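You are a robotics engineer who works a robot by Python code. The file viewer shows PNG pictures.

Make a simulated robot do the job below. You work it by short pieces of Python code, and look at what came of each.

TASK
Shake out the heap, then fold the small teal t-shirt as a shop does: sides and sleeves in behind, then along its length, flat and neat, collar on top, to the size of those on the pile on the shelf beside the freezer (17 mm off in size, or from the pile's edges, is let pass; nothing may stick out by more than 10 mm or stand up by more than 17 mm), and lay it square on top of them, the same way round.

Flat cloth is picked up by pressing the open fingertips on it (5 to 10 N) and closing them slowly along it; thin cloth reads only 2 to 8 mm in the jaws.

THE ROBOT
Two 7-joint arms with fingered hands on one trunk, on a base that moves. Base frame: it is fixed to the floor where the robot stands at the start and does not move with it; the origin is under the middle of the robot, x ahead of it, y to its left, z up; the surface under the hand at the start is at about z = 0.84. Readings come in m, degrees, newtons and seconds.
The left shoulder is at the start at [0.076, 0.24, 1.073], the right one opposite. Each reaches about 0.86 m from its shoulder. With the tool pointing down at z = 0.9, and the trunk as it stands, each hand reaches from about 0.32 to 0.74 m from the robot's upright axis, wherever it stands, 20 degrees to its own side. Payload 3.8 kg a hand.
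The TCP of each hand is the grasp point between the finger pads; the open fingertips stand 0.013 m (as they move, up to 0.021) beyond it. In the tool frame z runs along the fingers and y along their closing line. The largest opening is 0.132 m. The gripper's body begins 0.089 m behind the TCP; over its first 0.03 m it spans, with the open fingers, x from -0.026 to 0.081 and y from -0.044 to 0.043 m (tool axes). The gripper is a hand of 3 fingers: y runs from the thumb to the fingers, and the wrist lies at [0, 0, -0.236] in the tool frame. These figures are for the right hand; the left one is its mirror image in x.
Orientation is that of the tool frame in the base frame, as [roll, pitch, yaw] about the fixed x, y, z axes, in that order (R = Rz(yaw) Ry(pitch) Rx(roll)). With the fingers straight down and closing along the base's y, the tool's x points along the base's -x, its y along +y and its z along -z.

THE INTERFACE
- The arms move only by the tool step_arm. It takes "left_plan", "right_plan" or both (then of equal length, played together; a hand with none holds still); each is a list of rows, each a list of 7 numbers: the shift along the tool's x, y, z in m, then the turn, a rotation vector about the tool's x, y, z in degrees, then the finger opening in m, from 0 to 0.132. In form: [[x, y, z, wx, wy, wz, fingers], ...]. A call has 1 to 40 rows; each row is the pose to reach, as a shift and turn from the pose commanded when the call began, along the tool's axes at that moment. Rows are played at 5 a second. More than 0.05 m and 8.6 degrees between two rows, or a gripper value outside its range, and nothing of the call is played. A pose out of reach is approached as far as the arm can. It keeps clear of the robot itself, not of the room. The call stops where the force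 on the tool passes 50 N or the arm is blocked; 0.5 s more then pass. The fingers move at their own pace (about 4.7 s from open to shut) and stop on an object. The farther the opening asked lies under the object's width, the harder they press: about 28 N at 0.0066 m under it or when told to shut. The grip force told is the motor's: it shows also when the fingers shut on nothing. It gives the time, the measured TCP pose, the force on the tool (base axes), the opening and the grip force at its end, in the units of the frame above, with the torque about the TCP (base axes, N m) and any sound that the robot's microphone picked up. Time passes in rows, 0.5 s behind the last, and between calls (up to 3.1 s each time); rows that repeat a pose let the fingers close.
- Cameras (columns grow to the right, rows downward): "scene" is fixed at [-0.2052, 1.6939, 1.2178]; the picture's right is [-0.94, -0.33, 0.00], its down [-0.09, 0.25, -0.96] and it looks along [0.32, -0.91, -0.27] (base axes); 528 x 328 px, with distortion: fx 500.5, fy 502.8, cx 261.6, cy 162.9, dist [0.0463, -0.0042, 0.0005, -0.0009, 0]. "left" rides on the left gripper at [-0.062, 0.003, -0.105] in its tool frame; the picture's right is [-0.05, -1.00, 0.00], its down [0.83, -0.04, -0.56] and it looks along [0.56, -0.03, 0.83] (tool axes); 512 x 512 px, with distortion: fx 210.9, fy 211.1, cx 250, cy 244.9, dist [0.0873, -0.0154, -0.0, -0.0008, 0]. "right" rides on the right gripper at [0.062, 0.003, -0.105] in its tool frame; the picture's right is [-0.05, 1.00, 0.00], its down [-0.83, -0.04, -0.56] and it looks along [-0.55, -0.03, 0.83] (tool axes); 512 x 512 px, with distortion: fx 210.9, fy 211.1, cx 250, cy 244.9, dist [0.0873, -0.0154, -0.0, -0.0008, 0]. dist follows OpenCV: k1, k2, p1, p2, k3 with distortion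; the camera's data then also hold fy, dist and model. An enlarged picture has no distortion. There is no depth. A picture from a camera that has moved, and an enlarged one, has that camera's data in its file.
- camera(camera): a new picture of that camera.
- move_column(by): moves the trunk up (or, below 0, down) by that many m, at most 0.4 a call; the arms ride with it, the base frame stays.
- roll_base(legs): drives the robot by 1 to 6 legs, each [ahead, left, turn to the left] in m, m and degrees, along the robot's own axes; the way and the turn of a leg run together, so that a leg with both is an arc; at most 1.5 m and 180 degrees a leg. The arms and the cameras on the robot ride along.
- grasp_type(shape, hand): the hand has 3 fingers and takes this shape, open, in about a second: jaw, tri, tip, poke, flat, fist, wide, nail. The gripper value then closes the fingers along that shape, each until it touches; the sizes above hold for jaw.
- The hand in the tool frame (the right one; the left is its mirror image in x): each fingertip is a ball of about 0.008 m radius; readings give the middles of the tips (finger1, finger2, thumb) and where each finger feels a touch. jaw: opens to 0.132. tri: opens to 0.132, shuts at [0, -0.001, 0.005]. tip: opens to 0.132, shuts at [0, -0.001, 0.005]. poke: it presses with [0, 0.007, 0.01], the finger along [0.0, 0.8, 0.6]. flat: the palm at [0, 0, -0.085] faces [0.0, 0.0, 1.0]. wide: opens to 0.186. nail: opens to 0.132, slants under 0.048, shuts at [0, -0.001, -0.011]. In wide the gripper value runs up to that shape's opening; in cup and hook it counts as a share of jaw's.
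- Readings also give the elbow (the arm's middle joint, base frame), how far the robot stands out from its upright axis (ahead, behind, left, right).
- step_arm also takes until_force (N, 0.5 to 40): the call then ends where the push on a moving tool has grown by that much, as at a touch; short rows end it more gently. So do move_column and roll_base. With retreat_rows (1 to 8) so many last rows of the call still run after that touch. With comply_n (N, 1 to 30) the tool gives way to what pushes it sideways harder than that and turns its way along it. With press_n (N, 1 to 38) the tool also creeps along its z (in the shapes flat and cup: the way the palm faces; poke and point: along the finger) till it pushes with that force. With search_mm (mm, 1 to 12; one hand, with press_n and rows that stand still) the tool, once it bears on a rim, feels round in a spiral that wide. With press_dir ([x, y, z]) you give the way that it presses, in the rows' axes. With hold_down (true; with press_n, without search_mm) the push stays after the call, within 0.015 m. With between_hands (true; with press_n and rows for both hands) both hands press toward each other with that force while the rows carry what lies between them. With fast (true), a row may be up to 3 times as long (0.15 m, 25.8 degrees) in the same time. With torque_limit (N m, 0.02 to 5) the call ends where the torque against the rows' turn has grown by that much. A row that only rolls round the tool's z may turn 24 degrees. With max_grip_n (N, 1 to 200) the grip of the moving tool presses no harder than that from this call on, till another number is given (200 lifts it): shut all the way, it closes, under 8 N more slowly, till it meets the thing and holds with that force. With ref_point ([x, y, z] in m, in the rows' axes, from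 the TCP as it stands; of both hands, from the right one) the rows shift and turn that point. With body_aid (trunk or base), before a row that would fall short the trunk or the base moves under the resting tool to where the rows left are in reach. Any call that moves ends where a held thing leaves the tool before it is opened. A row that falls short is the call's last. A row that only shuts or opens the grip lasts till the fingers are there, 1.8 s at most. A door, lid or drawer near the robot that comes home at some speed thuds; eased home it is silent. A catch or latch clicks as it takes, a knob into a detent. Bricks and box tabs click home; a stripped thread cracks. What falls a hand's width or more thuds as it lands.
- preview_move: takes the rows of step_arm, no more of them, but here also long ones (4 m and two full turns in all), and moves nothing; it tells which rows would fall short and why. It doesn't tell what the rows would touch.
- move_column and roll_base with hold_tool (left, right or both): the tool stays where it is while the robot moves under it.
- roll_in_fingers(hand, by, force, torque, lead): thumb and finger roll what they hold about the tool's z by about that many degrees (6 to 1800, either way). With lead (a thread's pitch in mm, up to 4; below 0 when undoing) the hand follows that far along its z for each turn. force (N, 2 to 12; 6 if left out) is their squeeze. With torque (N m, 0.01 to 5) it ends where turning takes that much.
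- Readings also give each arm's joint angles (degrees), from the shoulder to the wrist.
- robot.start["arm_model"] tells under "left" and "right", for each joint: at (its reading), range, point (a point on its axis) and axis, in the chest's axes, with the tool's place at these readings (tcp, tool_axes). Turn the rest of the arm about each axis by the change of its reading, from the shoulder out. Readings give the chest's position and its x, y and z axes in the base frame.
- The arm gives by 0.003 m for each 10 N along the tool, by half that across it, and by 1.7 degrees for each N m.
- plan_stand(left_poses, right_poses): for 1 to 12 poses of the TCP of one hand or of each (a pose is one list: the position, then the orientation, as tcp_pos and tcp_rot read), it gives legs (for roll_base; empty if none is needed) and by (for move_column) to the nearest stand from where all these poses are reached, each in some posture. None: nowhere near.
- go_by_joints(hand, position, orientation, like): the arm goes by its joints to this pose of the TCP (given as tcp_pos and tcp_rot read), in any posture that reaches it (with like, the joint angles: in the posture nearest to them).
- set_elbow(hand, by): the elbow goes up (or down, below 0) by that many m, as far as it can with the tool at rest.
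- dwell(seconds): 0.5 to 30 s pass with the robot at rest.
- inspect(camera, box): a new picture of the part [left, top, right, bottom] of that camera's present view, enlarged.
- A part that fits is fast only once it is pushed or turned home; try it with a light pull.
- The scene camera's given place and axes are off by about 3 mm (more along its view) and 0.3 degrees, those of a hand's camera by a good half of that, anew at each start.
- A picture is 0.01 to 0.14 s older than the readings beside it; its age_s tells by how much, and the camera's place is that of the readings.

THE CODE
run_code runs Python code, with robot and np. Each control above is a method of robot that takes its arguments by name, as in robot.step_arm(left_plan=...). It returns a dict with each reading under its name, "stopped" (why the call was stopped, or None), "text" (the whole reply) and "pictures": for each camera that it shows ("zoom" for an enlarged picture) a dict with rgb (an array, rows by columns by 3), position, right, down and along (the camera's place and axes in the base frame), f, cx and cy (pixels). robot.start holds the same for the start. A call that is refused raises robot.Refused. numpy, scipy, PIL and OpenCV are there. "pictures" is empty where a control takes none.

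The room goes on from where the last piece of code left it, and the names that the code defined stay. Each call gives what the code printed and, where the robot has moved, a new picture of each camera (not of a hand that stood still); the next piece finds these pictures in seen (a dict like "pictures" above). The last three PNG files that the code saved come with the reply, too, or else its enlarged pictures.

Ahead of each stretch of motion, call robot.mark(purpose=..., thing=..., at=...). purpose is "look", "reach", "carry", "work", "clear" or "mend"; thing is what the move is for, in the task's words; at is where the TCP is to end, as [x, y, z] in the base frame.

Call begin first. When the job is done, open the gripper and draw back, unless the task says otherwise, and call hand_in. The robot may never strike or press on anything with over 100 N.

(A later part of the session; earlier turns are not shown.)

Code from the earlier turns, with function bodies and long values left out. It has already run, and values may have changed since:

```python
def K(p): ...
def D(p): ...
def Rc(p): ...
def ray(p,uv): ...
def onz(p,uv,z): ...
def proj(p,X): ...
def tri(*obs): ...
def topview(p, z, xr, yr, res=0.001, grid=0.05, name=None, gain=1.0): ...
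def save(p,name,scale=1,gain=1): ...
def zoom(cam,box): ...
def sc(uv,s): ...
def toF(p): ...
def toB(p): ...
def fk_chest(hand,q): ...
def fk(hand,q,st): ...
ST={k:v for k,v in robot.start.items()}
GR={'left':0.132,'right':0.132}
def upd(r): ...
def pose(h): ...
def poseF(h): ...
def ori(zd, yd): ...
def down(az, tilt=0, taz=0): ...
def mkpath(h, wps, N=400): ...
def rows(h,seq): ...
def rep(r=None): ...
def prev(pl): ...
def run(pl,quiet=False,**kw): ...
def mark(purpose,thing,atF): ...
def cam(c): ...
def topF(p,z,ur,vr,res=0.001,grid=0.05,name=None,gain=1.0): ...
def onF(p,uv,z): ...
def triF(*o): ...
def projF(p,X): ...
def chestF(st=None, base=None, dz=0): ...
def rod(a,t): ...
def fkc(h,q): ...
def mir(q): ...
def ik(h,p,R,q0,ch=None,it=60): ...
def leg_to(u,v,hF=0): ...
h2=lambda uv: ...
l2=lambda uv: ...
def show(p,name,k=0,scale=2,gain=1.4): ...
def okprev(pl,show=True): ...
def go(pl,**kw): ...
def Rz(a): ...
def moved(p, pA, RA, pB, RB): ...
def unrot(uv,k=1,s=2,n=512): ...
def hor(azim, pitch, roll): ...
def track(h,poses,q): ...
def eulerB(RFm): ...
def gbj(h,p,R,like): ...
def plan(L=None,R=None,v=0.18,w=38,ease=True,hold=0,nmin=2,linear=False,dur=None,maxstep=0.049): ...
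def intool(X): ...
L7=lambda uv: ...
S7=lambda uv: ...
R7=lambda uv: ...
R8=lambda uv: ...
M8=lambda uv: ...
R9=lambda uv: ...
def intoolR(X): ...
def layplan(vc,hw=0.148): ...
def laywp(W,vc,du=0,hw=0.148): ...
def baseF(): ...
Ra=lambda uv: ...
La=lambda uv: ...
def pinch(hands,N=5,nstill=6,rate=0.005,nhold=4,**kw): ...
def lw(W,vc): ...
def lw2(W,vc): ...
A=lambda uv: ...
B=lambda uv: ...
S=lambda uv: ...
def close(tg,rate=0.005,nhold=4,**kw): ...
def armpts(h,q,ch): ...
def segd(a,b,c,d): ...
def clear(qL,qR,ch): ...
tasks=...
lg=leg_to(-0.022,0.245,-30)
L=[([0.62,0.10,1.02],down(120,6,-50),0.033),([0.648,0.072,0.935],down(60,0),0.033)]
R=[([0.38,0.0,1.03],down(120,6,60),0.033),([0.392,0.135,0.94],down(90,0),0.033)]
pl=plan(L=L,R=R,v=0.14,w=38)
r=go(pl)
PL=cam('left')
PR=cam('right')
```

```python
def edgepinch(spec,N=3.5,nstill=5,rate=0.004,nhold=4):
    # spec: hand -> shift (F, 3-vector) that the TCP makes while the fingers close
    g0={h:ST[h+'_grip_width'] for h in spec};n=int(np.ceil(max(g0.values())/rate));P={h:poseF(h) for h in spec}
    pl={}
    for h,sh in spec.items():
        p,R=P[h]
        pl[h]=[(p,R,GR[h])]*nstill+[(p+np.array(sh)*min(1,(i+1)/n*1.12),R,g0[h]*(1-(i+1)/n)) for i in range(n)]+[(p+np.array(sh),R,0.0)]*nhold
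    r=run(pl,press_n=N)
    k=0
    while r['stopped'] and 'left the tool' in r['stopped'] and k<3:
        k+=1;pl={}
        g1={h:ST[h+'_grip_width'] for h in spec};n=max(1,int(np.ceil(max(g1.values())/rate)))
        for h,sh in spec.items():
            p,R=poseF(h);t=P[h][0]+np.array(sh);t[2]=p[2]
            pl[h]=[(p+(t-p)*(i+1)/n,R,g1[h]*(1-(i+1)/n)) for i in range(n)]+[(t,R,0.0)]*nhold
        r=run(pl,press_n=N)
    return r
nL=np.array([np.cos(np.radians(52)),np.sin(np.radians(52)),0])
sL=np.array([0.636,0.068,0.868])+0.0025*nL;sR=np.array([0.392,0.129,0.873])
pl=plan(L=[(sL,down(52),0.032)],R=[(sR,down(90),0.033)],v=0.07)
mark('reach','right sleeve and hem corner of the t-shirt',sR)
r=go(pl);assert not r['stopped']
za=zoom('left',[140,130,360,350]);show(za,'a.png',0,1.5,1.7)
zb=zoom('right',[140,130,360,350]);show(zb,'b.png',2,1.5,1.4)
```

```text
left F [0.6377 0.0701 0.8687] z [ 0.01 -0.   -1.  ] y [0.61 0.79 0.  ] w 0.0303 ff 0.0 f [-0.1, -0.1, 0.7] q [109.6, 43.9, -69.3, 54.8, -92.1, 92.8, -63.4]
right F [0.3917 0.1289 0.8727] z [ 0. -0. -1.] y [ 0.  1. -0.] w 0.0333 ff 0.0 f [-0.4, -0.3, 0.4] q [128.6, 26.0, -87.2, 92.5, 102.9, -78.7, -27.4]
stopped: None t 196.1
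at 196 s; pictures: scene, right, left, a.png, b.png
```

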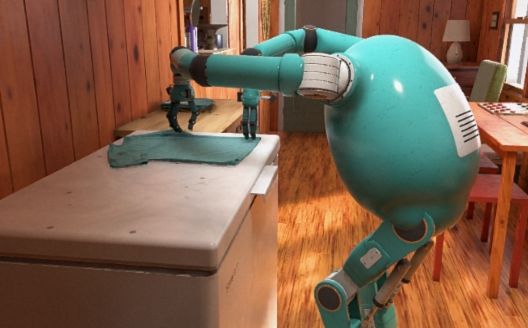

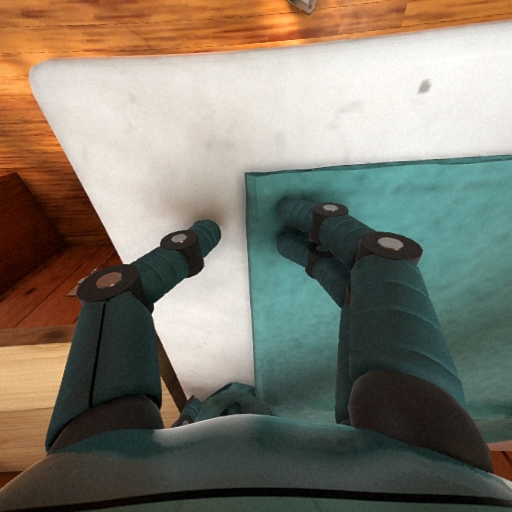

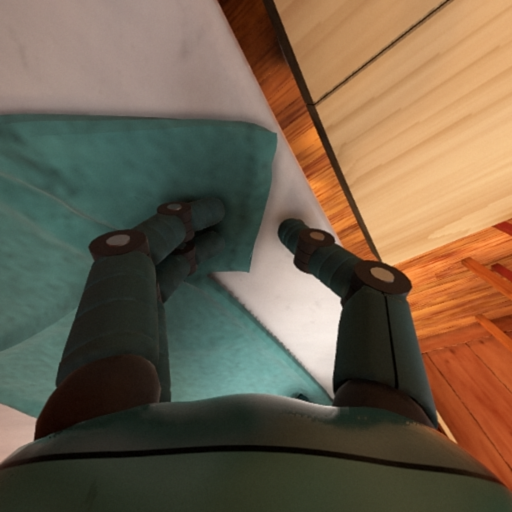

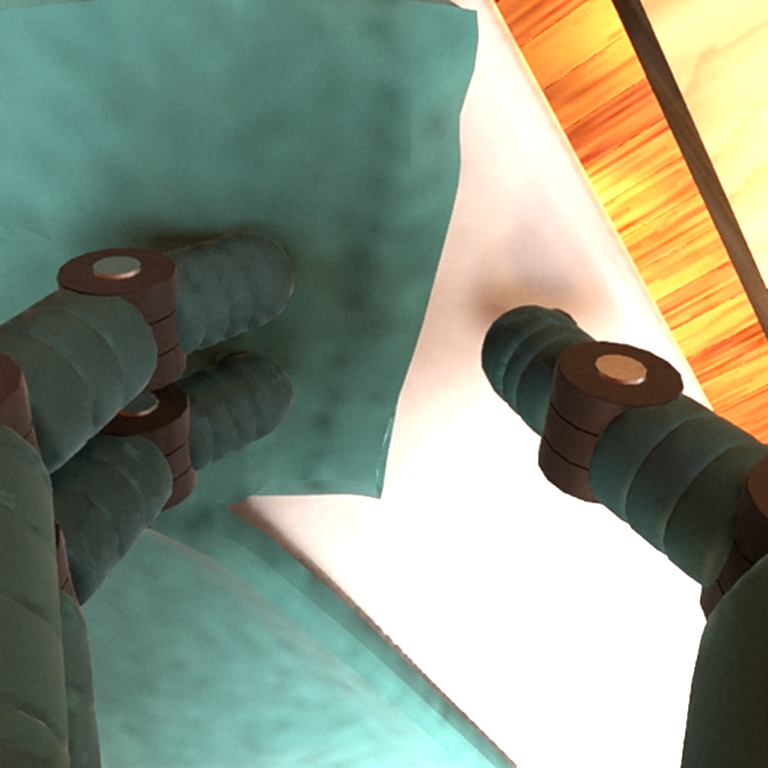

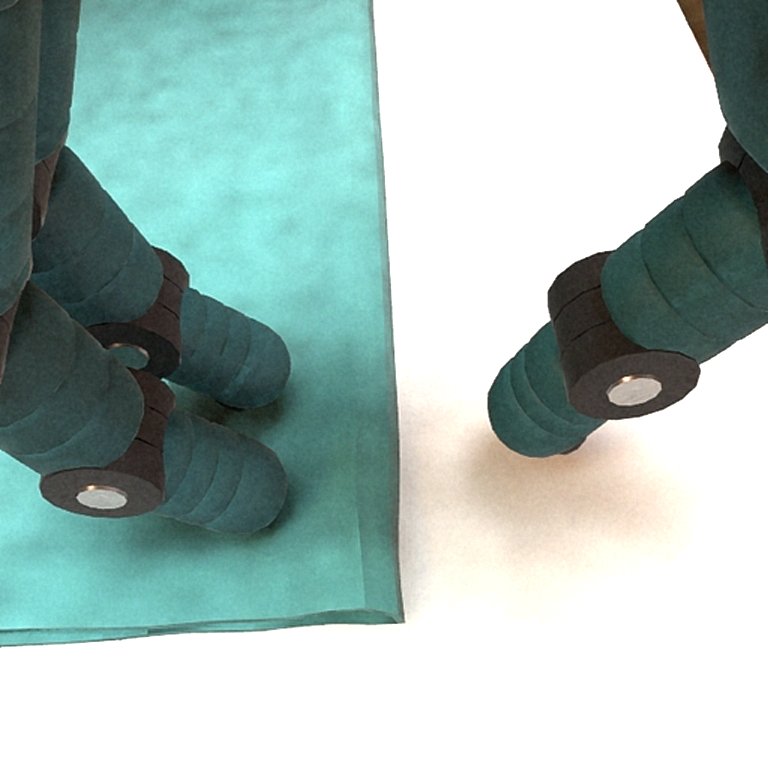

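```python
mark('reach','right sleeve and hem corner of the t-shirt',sR+[0,0.014,-0.008])
r=edgepinch({'left':0.013*nL,'right':[0,0.014,0]},N=5)
za=zoom('left',[140,130,360,350]);show(za,'a.png',0,1.5,1.7)
zb=zoom('right',[140,130,360,350]);show(zb,'b.png',2,1.5,1.4)
zc=zoom('scene',[140,105,280,175]);show(zc,'c.png',0,2,1.2)
```

```text
left F [0.6454 0.0807 0.8608] z [ 0.01 -0.01 -1.  ] y [0.61 0.79 0.  ] w 0.0033 ff 28.3 f [0.3, -1.3, 5.1] q [108.5, 45.0, -69.3, 54.9, -92.3, 91.9, -64.6]
right F [0.3912 0.1431 0.8654] z [ 0. -0. -1.] y [ 0.  1. -0.] w 0.0041 ff 27.6 f [0.0, 0.5, 5.7] q [128.2, 23.7, -87.2, 91.5, 102.1, -78.4, -26.1]
stopped: None t 200.5
at 201 s; pictures: scene, right, left, a.png, b.png, c.png
```

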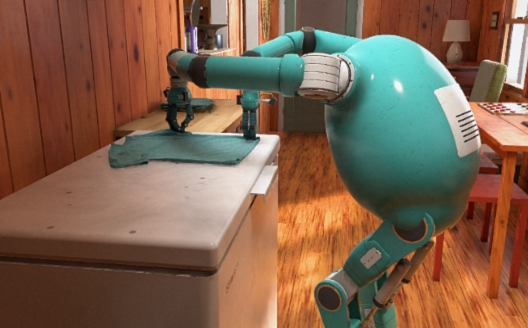

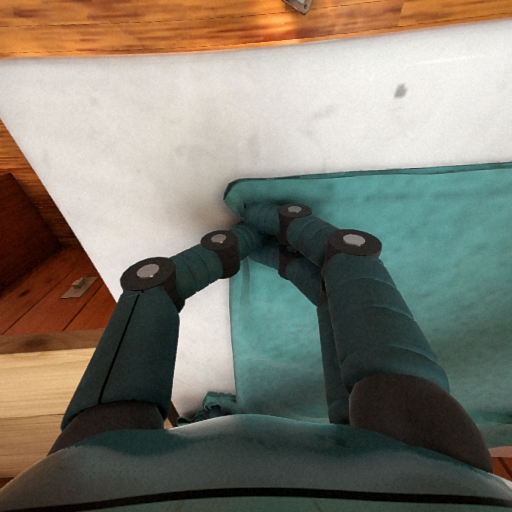

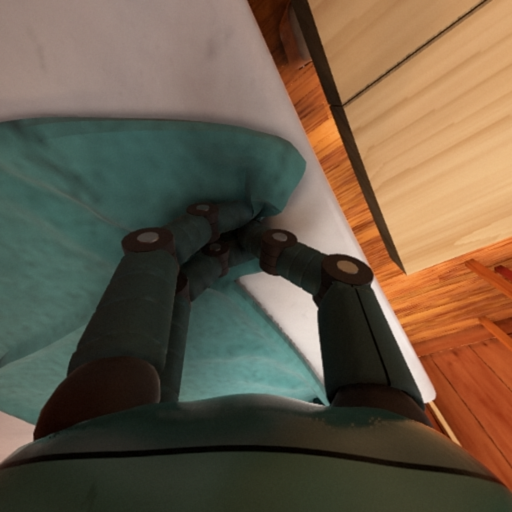

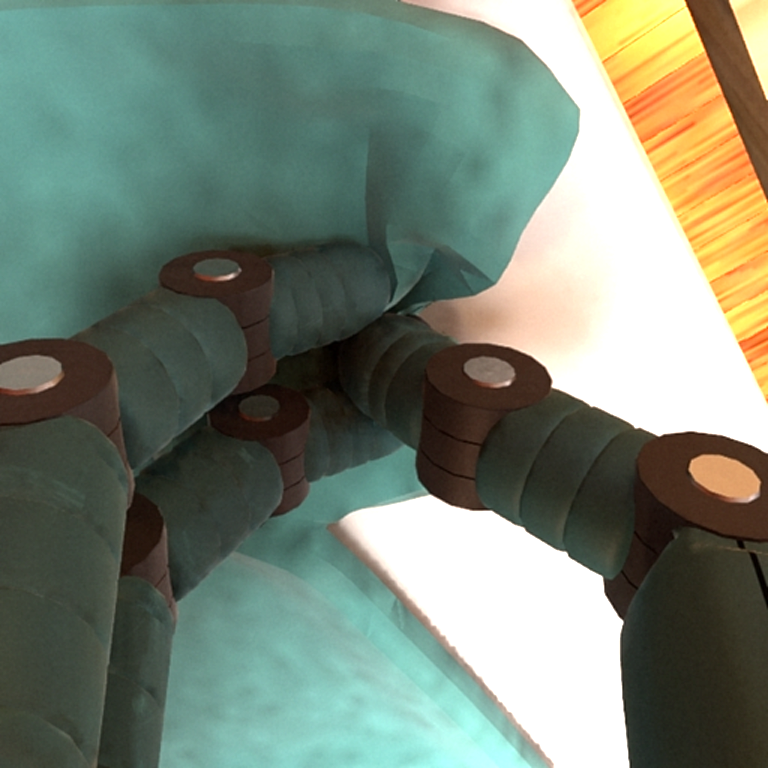

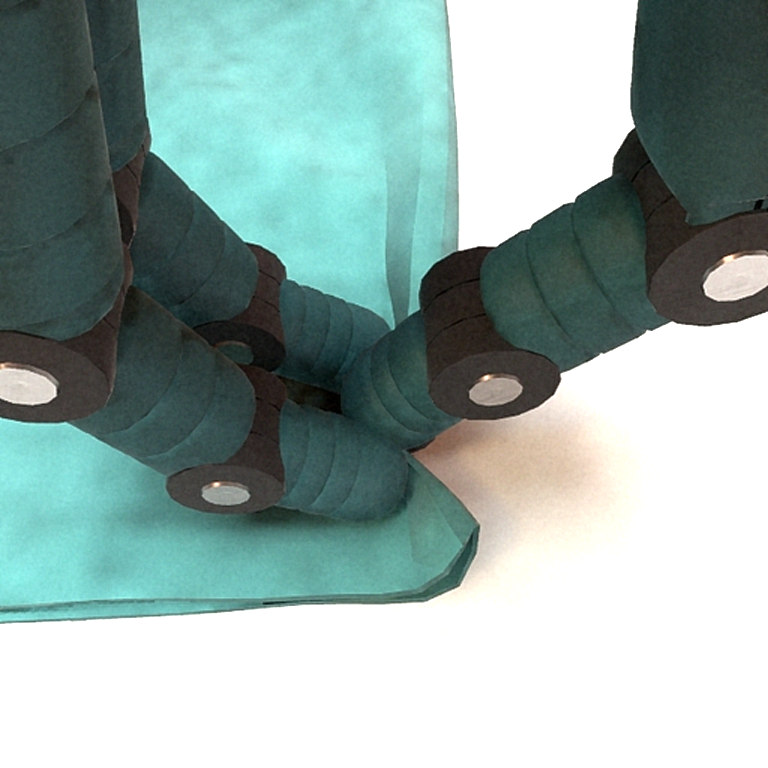

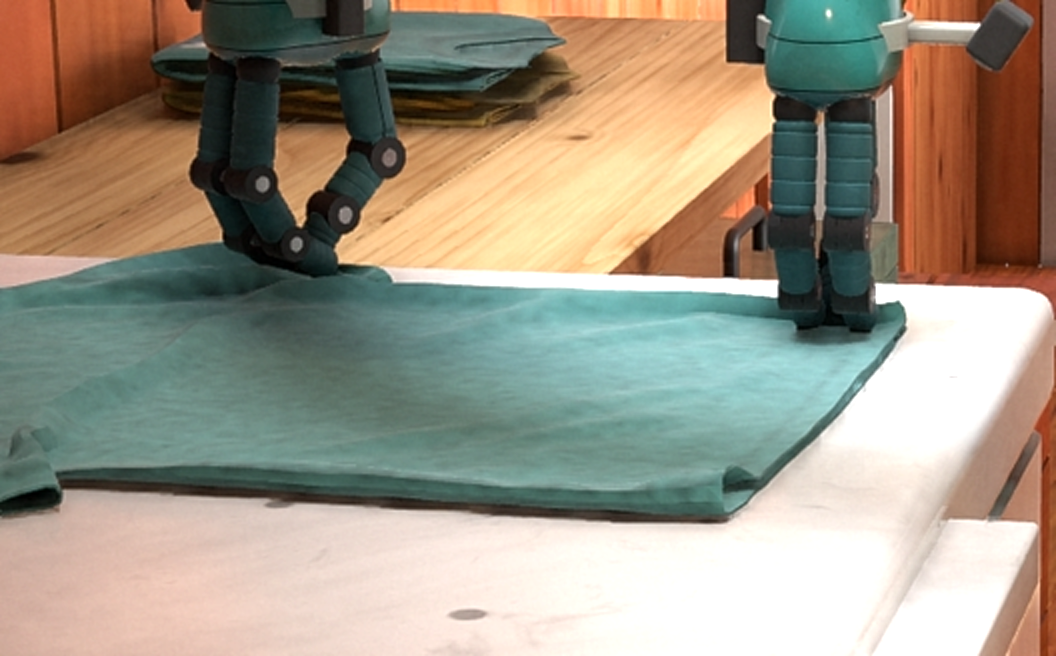

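```python
def arc(p0,p1,Rfun,ths,hk=0.8):
    p0=np.array(p0,float);p1=np.array(p1,float);Rr=np.linalg.norm((p1-p0)[:2])/2;out=[]
    for th in ths:
        s=(1-np.cos(np.radians(th)))/2
        p=p0+(p1-p0)*s;p[2]+=hk*Rr*np.sin(np.radians(th))
        out.append((p,Rfun(th/180)))
    return out
pL,_=poseF('left');pR,_=poseF('right')
eL=np.array([0.646,0.303,0.873]);eR=np.array([0.393,0.257,0.877])
fL=lambda s:down(52+68*s,18*s,-70);fR=lambda s:down(90,10*s,-90)
ths=[30,60,90,120,150]
aL=arc(pL,eL,fL,ths+[180]);aR=arc(pR,eR,fR,ths+[180])
print(okprev(plan(L=aL,R=aR,v=0.08,w=25)))
pl=plan(L=aL[:-1],R=aR[:-1],v=0.075,w=25)
mark('work','fold the right side and sleeve in',eR)
r=go(pl)
zc=zoom('scene',[100,95,280,185]);show(zc,'c.png',0,2,1.2)
```

```text
22 rows: ['every row is in reach']
True
left F [0.6471 0.288  0.9155] z [ 0.08 -0.24 -0.97] y [-0.31  0.92 -0.25] w 0.0026 ff 27.7 f [0.0, 0.1, 0.3] q [92.0, 89.4, -57.8, 93.4, -79.1, 79.3, -14.3]
right F [0.3932 0.2491 0.8963] z [-0.   -0.14 -0.99] y [ 0.    0.99 -0.14] w 0.0 ff 28.0 f [0.1, -0.3, 0.1] q [137.8, 2.5, -85.2, 72.0, 106.3, -87.8, -22.9]
stopped: None t 204.9
at 205 s; pictures: scene, right, left, c.png
```

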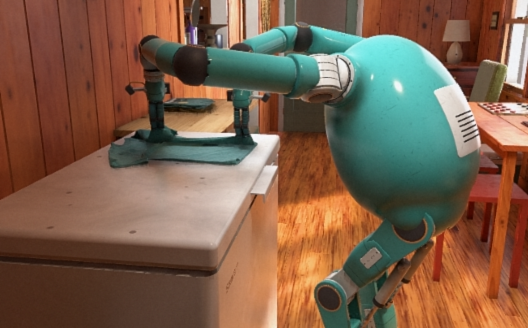

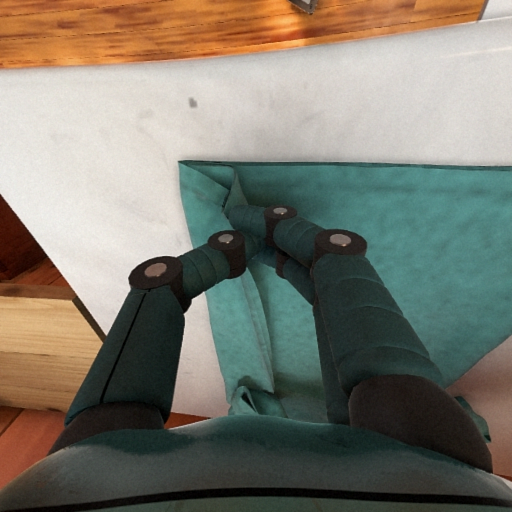

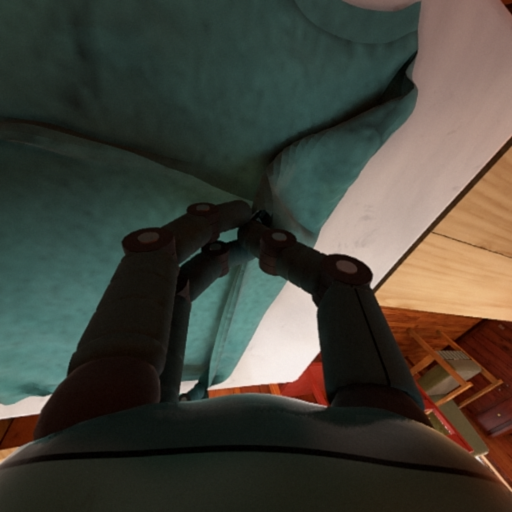

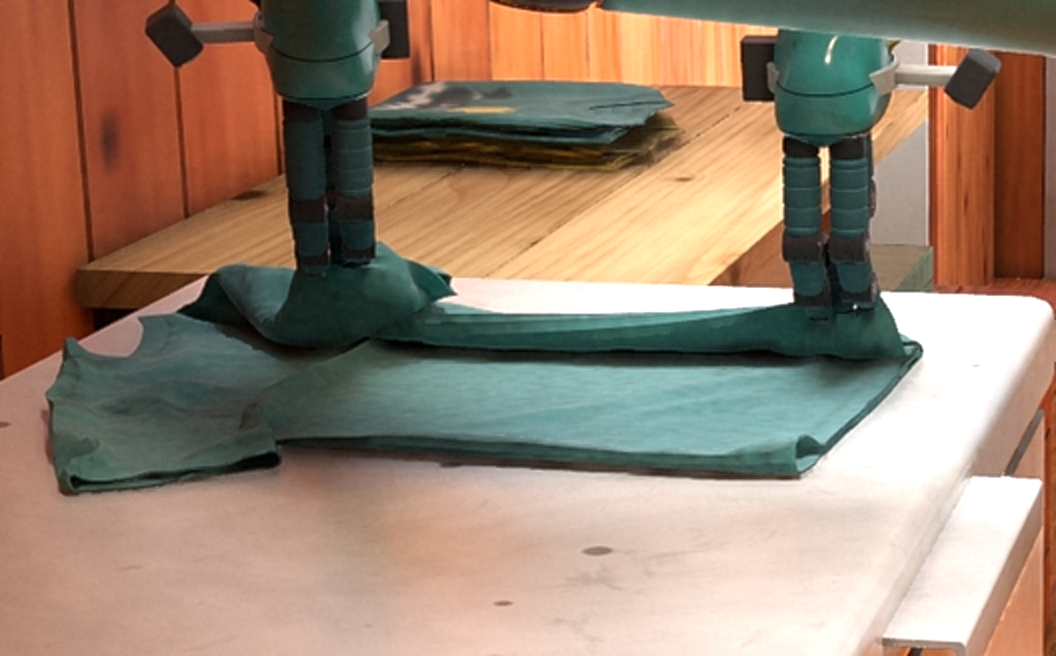

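```python
PL=cam('left');PR=cam('right')
topF(PL,0.853,(0.33,0.83),(0.08,0.48),res=0.0005,grid=0.02,name='a.png',gain=1.6)
topF(PR,0.859,(0.33,0.83),(0.08,0.48),res=0.0005,grid=0.02,name='b.png',gain=1.2)
zb=zoom('right',[150,140,350,420]);show(zb,'c.png',2,2,1.4)
```

```text
at 206 s; pictures: a.png, b.png, c.png
```

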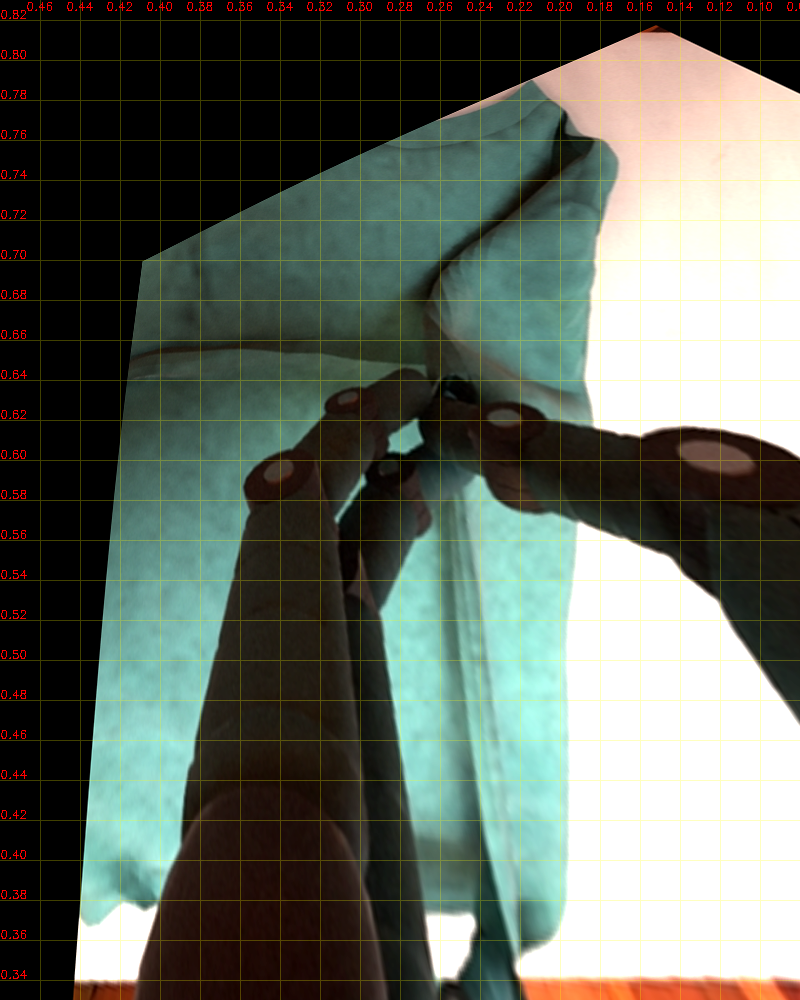

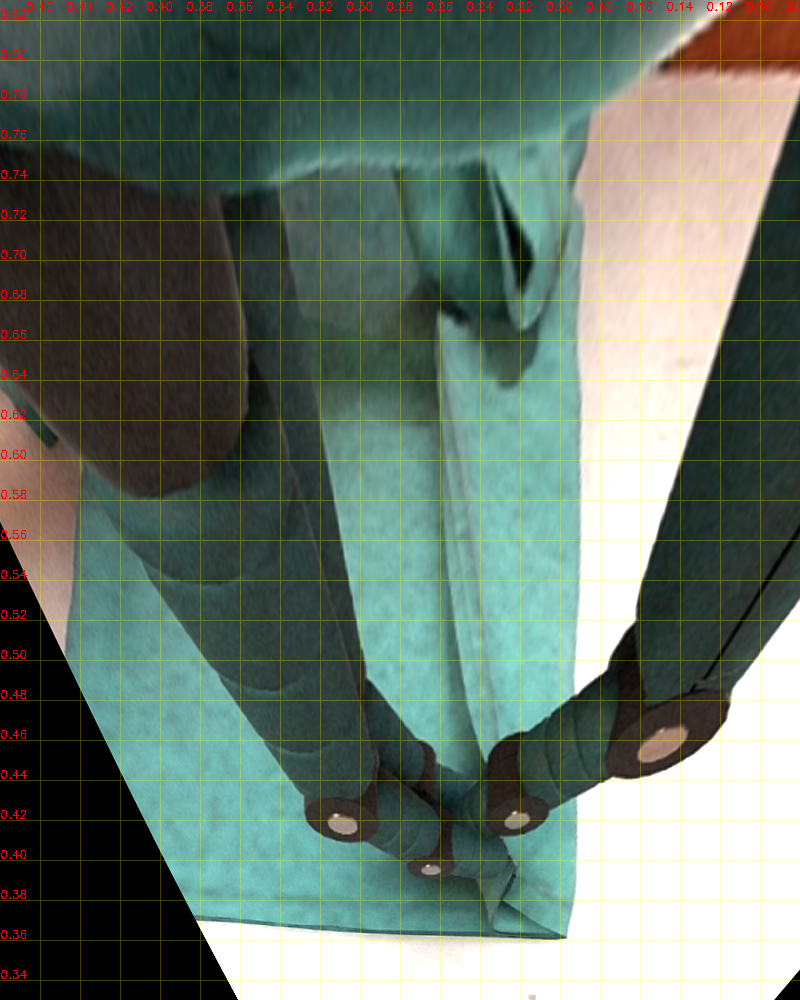

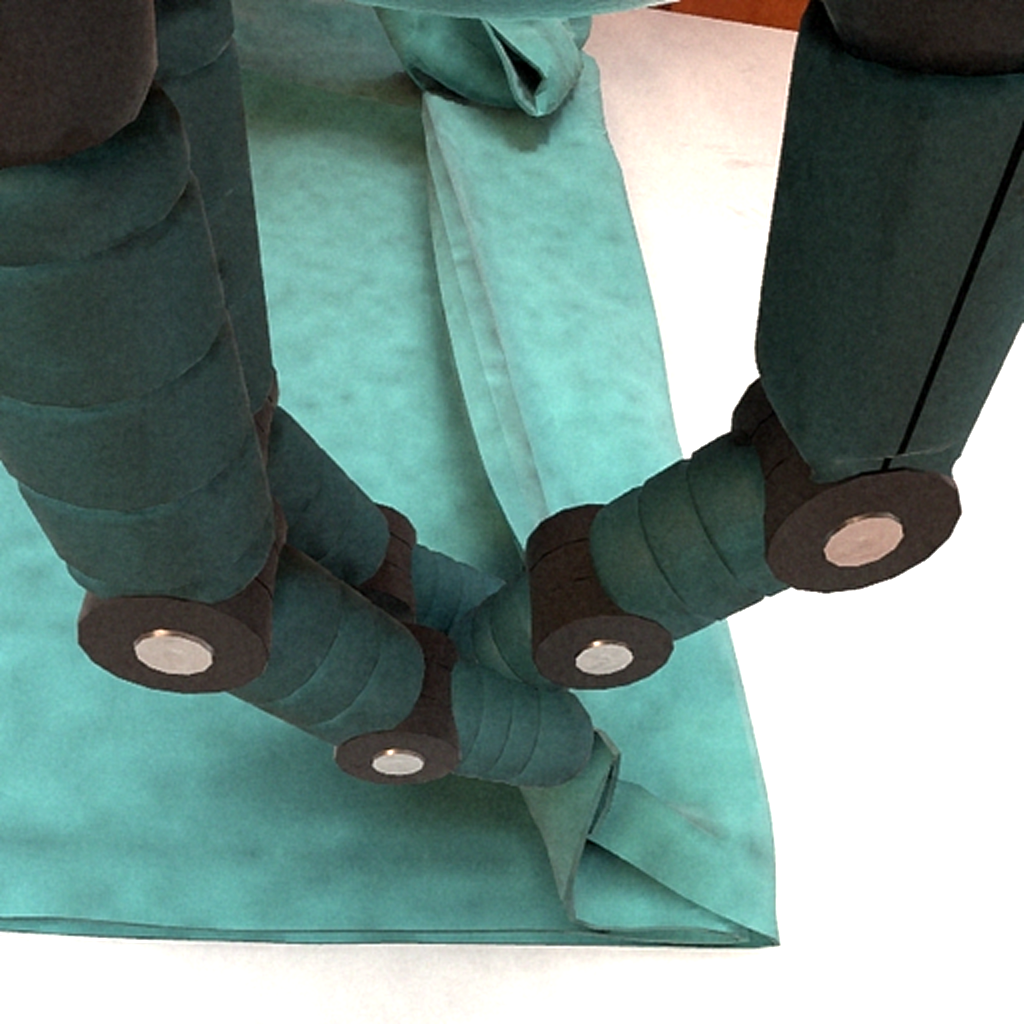

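```python
RLe=down(120,34,-65);RRe=down(90,24,-90)
eL=np.array([0.647,0.306,0.876]);eR=np.array([0.393,0.259,0.879])
L=[(eL+[0,-0.005,0.015],down(116,26,-68)),(eL,RLe)];R=[(eR+[0,-0.003,0.007],down(90,17,-90)),(eR,RRe)]
pl=plan(L=L,R=R,v=0.04,w=16)
mark('work','fold the right side and sleeve in',eR)
r=go(pl)
PL=cam('left');PR=cam('right')
topF(PL,0.853,(0.33,0.83),(0.08,0.48),res=0.0005,grid=0.02,name='a.png',gain=1.6)
zb=zoom('right',[150,140,350,420]);show(zb,'c.png',2,2,1.4)
zc=zoom('scene',[100,95,280,185]);show(zc,'b.png',0,2,1.2)
```

```text
left F [0.6471 0.3051 0.8755] z [ 0.23 -0.51 -0.83] y [-0.43  0.71 -0.56] w 0.0026 ff 27.5 f [-0.3, 0.2, 0.8] q [74.4, 103.4, -58.3, 104.8, -69.5, 42.7, -13.5]
right F [0.3936 0.2592 0.8789] z [-0.   -0.41 -0.91] y [-0.    0.91 -0.41] w 0.0 ff 28.0 f [-0.1, -0.4, -0.2] q [141.3, -12.7, -90.4, 55.0, 104.8, -98.4, -26.4]
stopped: None t 208.6
at 209 s; pictures: scene, right, left, a.png, c.png, b.png
```

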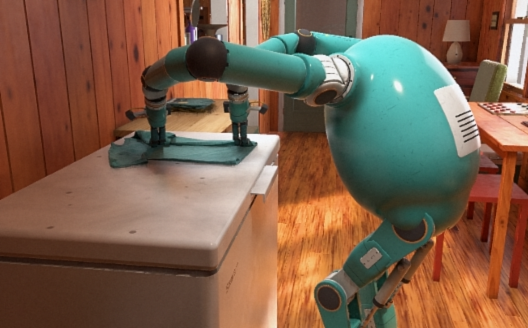

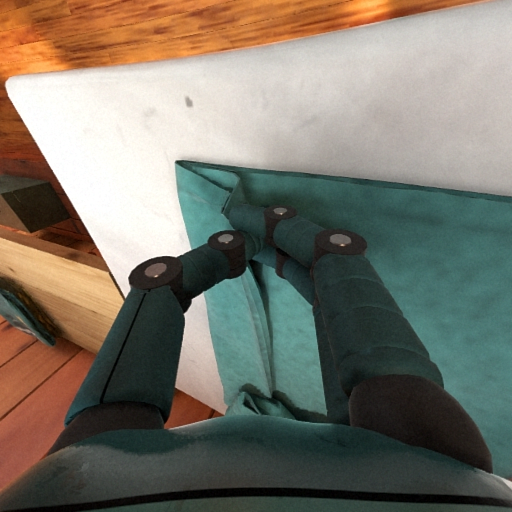

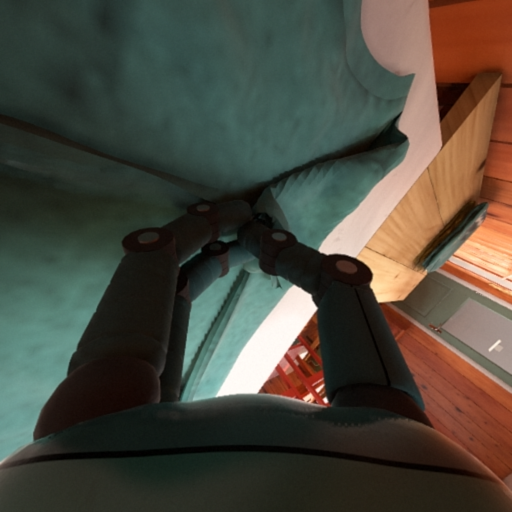

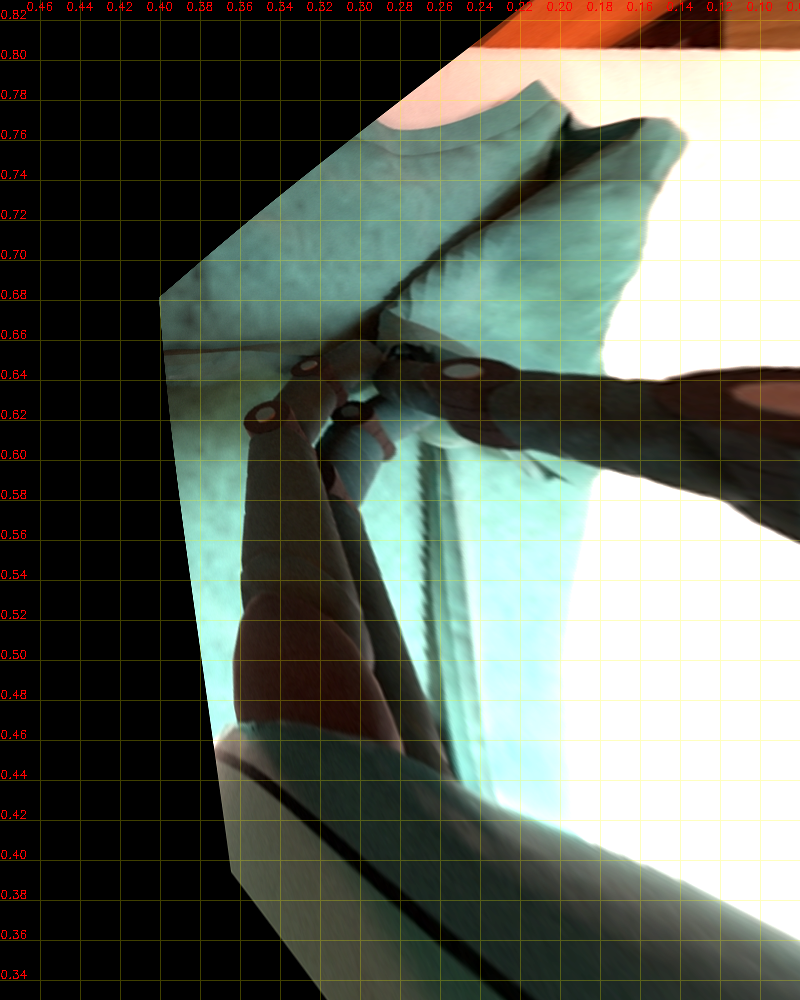

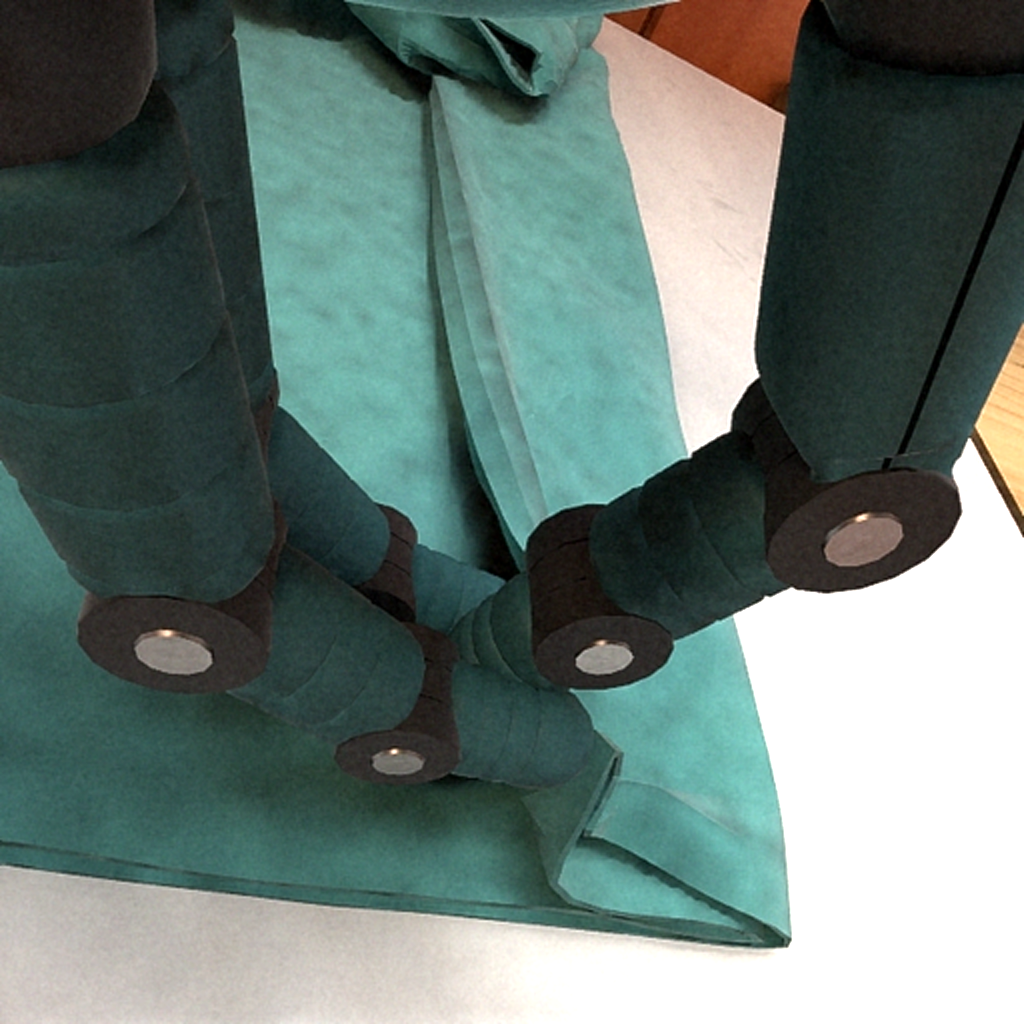

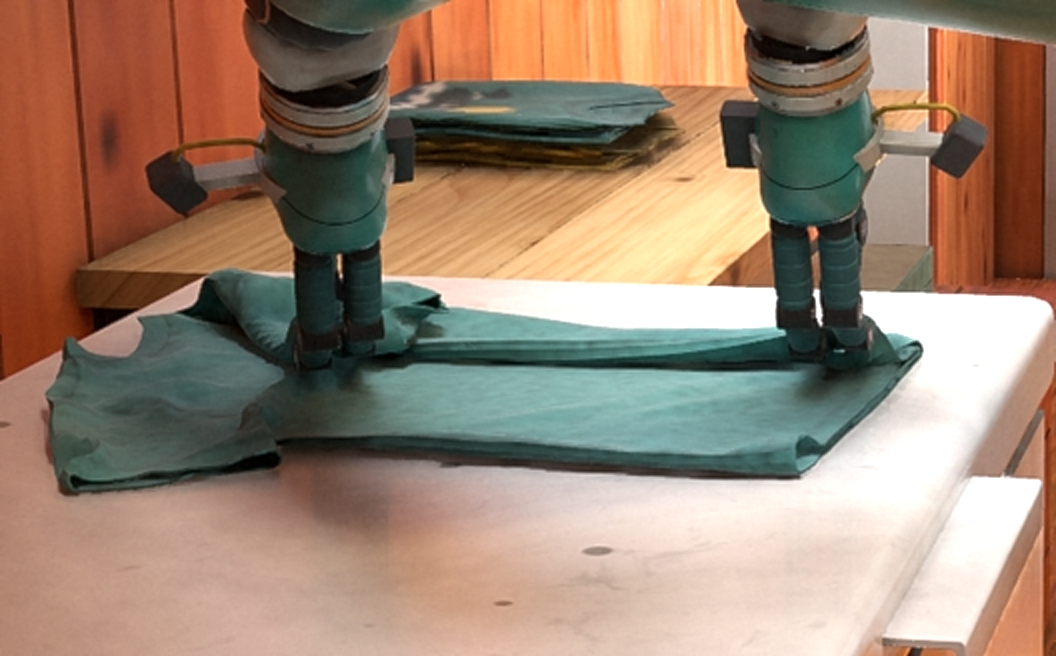

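```python
eL2=np.array([0.639,0.313,0.876]);eR2=eR+[0,0.003,0]
L=[(eL2,RLe,0.0),(eL2+[0,0.006,0.006],RLe,0.026),(eL2+[-0.005,0.03,0.05],RLe,0.032),([0.63,0.35,1.03],down(100,8,-60),0.032)]
R=[(eR2,RRe,0.0),(eR2+[0,0.005,0.005],RRe,0.026),(eR2+[0,0.015,0.045],down(90,16,-90),0.032),([0.385,0.25,1.0],down(90,0),0.032)]
pl=plan(L=L,R=R,v=[0.03,0.03,0.08,0.13],w=25)
mark('clear','right side and sleeve of the t-shirt',R[-1][0])
r=go(pl)
PL=cam('left');PR=cam('right')
topF(PL,0.853,(0.33,0.83),(0.08,0.58),res=0.0005,grid=0.02,name='a.png',gain=1.4)
topF(PR,0.859,(0.33,0.83),(0.08,0.58),res=0.0005,grid=0.02,name='b.png',gain=1.1)
zc=zoom('scene',[100,95,280,185]);show(zc,'c.png',0,2,1.2)
```

```text
left F [0.629  0.3505 1.0302] z [ 0.07 -0.12 -0.99] y [-0.17  0.98 -0.13] w 0.0318 ff 0.1 f [0.0, -0.1, 0.9] q [98.8, 93.1, -47.6, 89.9, -78.0, 102.9, -24.8]
right F [0.3846 0.2494 0.9999] z [ 0. -0. -1.] y [-0.  1. -0.] w 0.0307 ff 0.1 f [-0.5, -0.1, 0.5] q [142.1, 10.9, -75.5, 74.6, 112.5, -91.4, -24.4]
stopped: None t 212.7
at 213 s; pictures: scene, right, left, a.png, b.png, c.png
```

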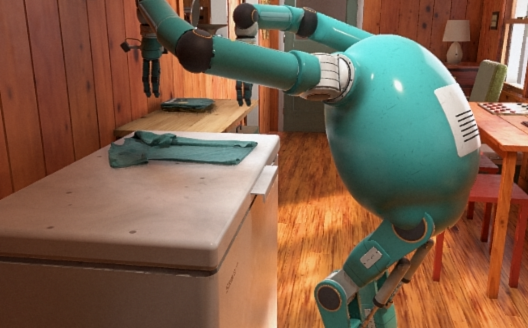

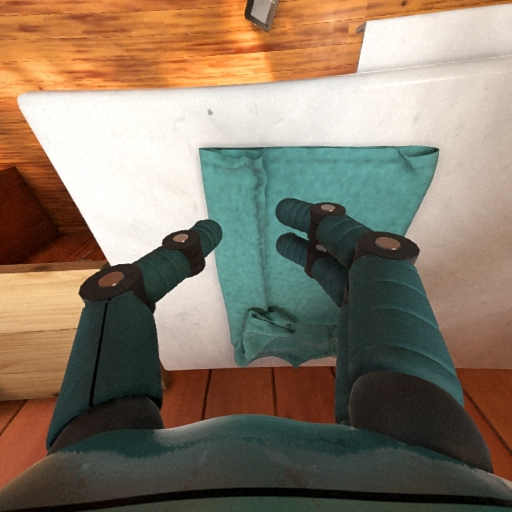

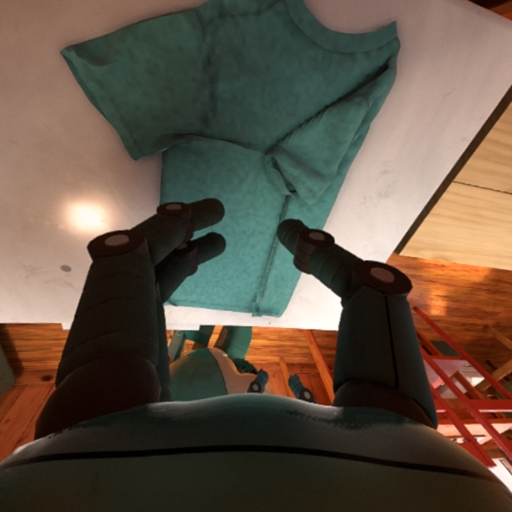

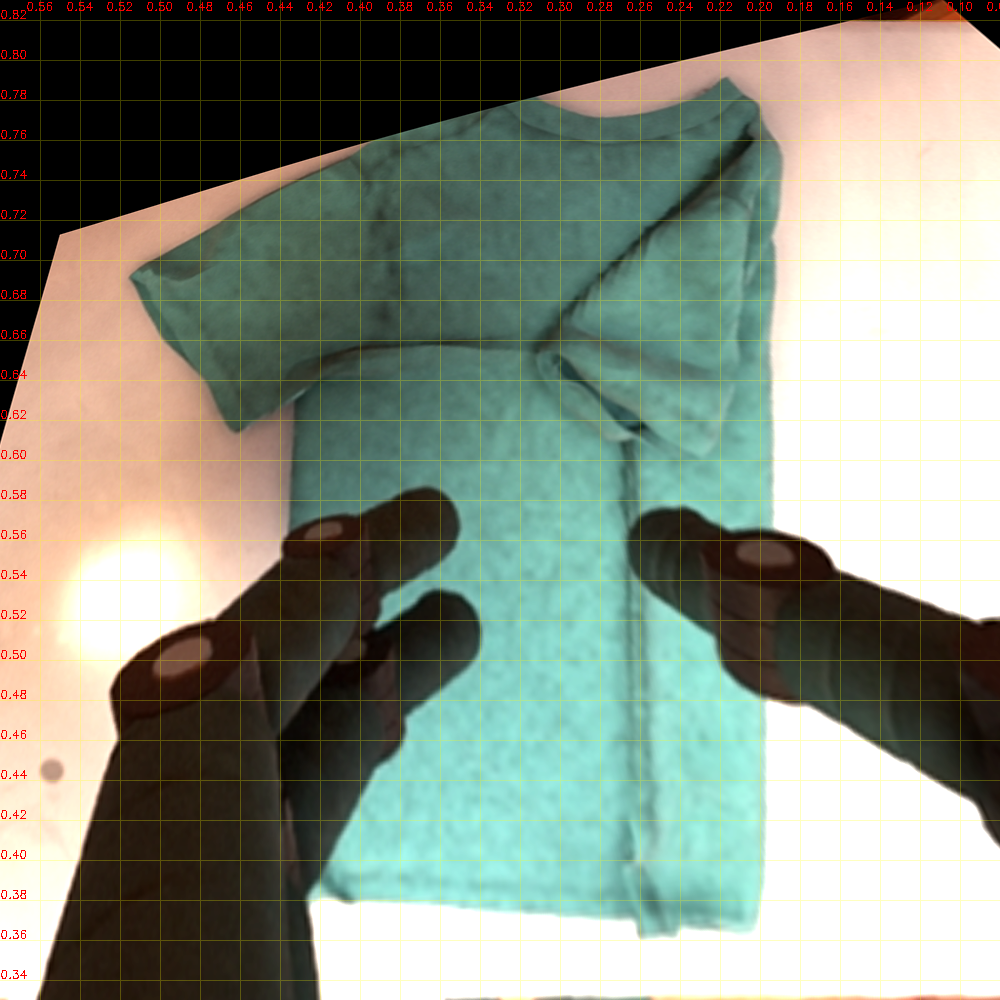

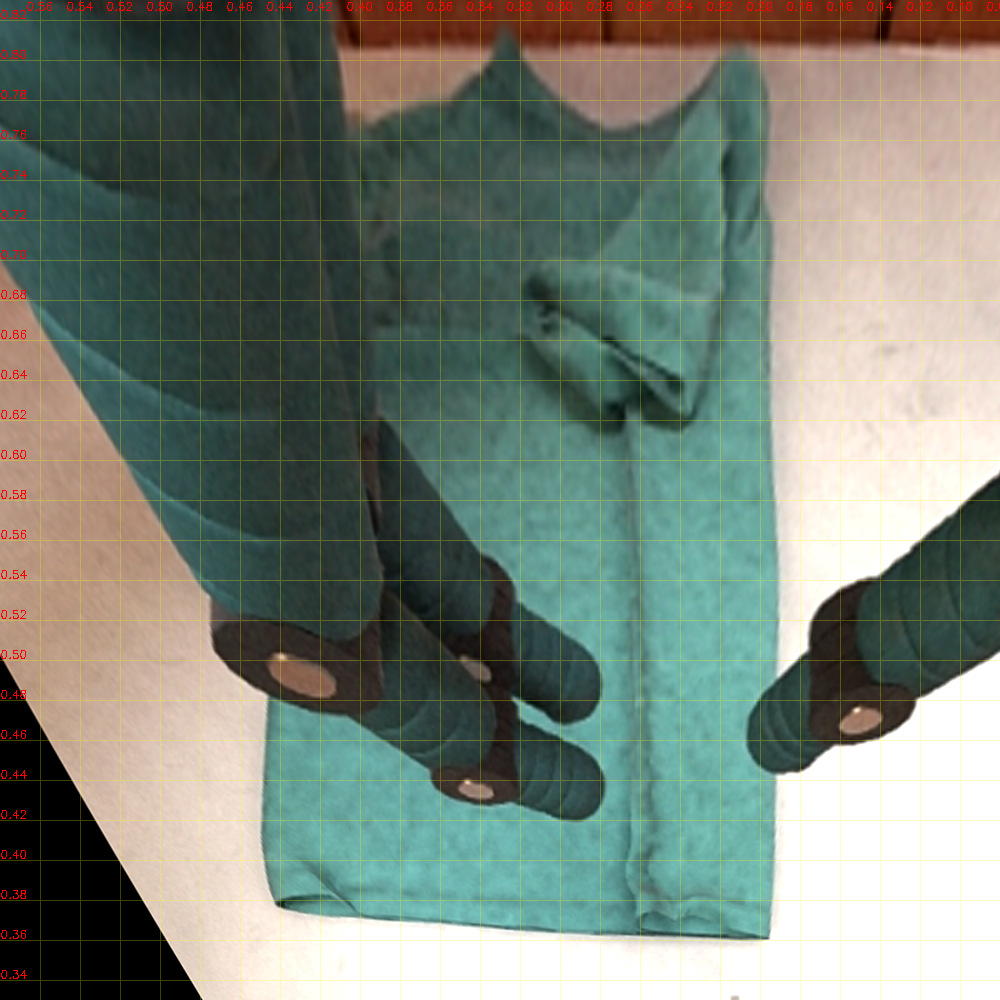

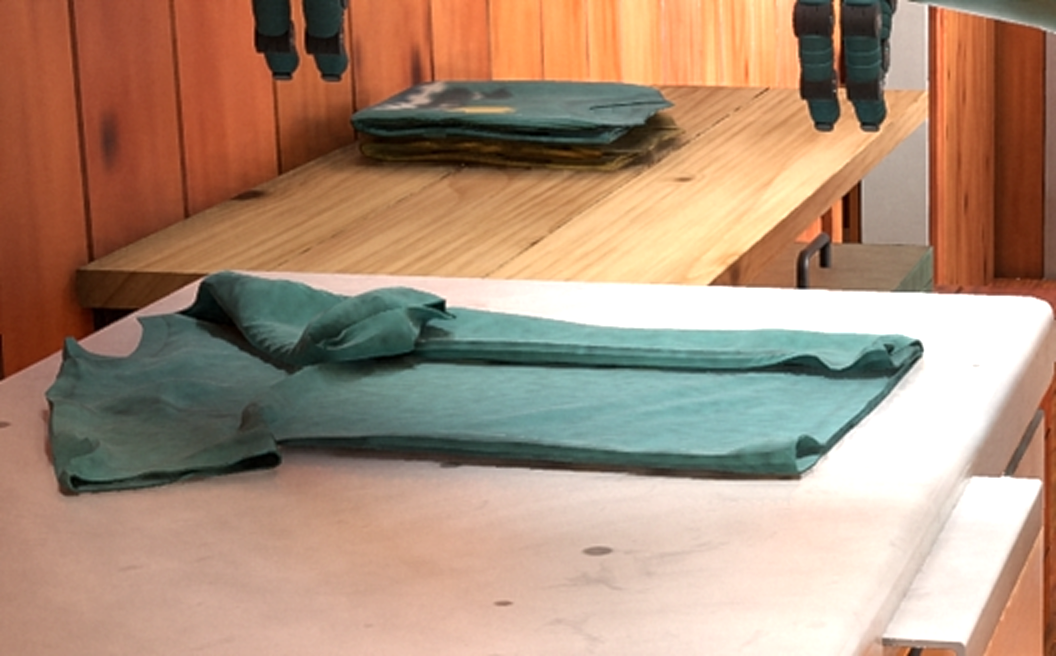

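```python
zA=zoom('left',[255,55,415,215]);show(zA,'a.png',0,2,1.9)
zB=zoom('right',[222,290,312,380]);show(zB,'b.png',2,2,1.6)
zS=zoom('scene',[120,115,205,168]);show(zS,'c.png',0,2,1.4)
```

```text
at 213 s; pictures: a.png, b.png, c.png
```

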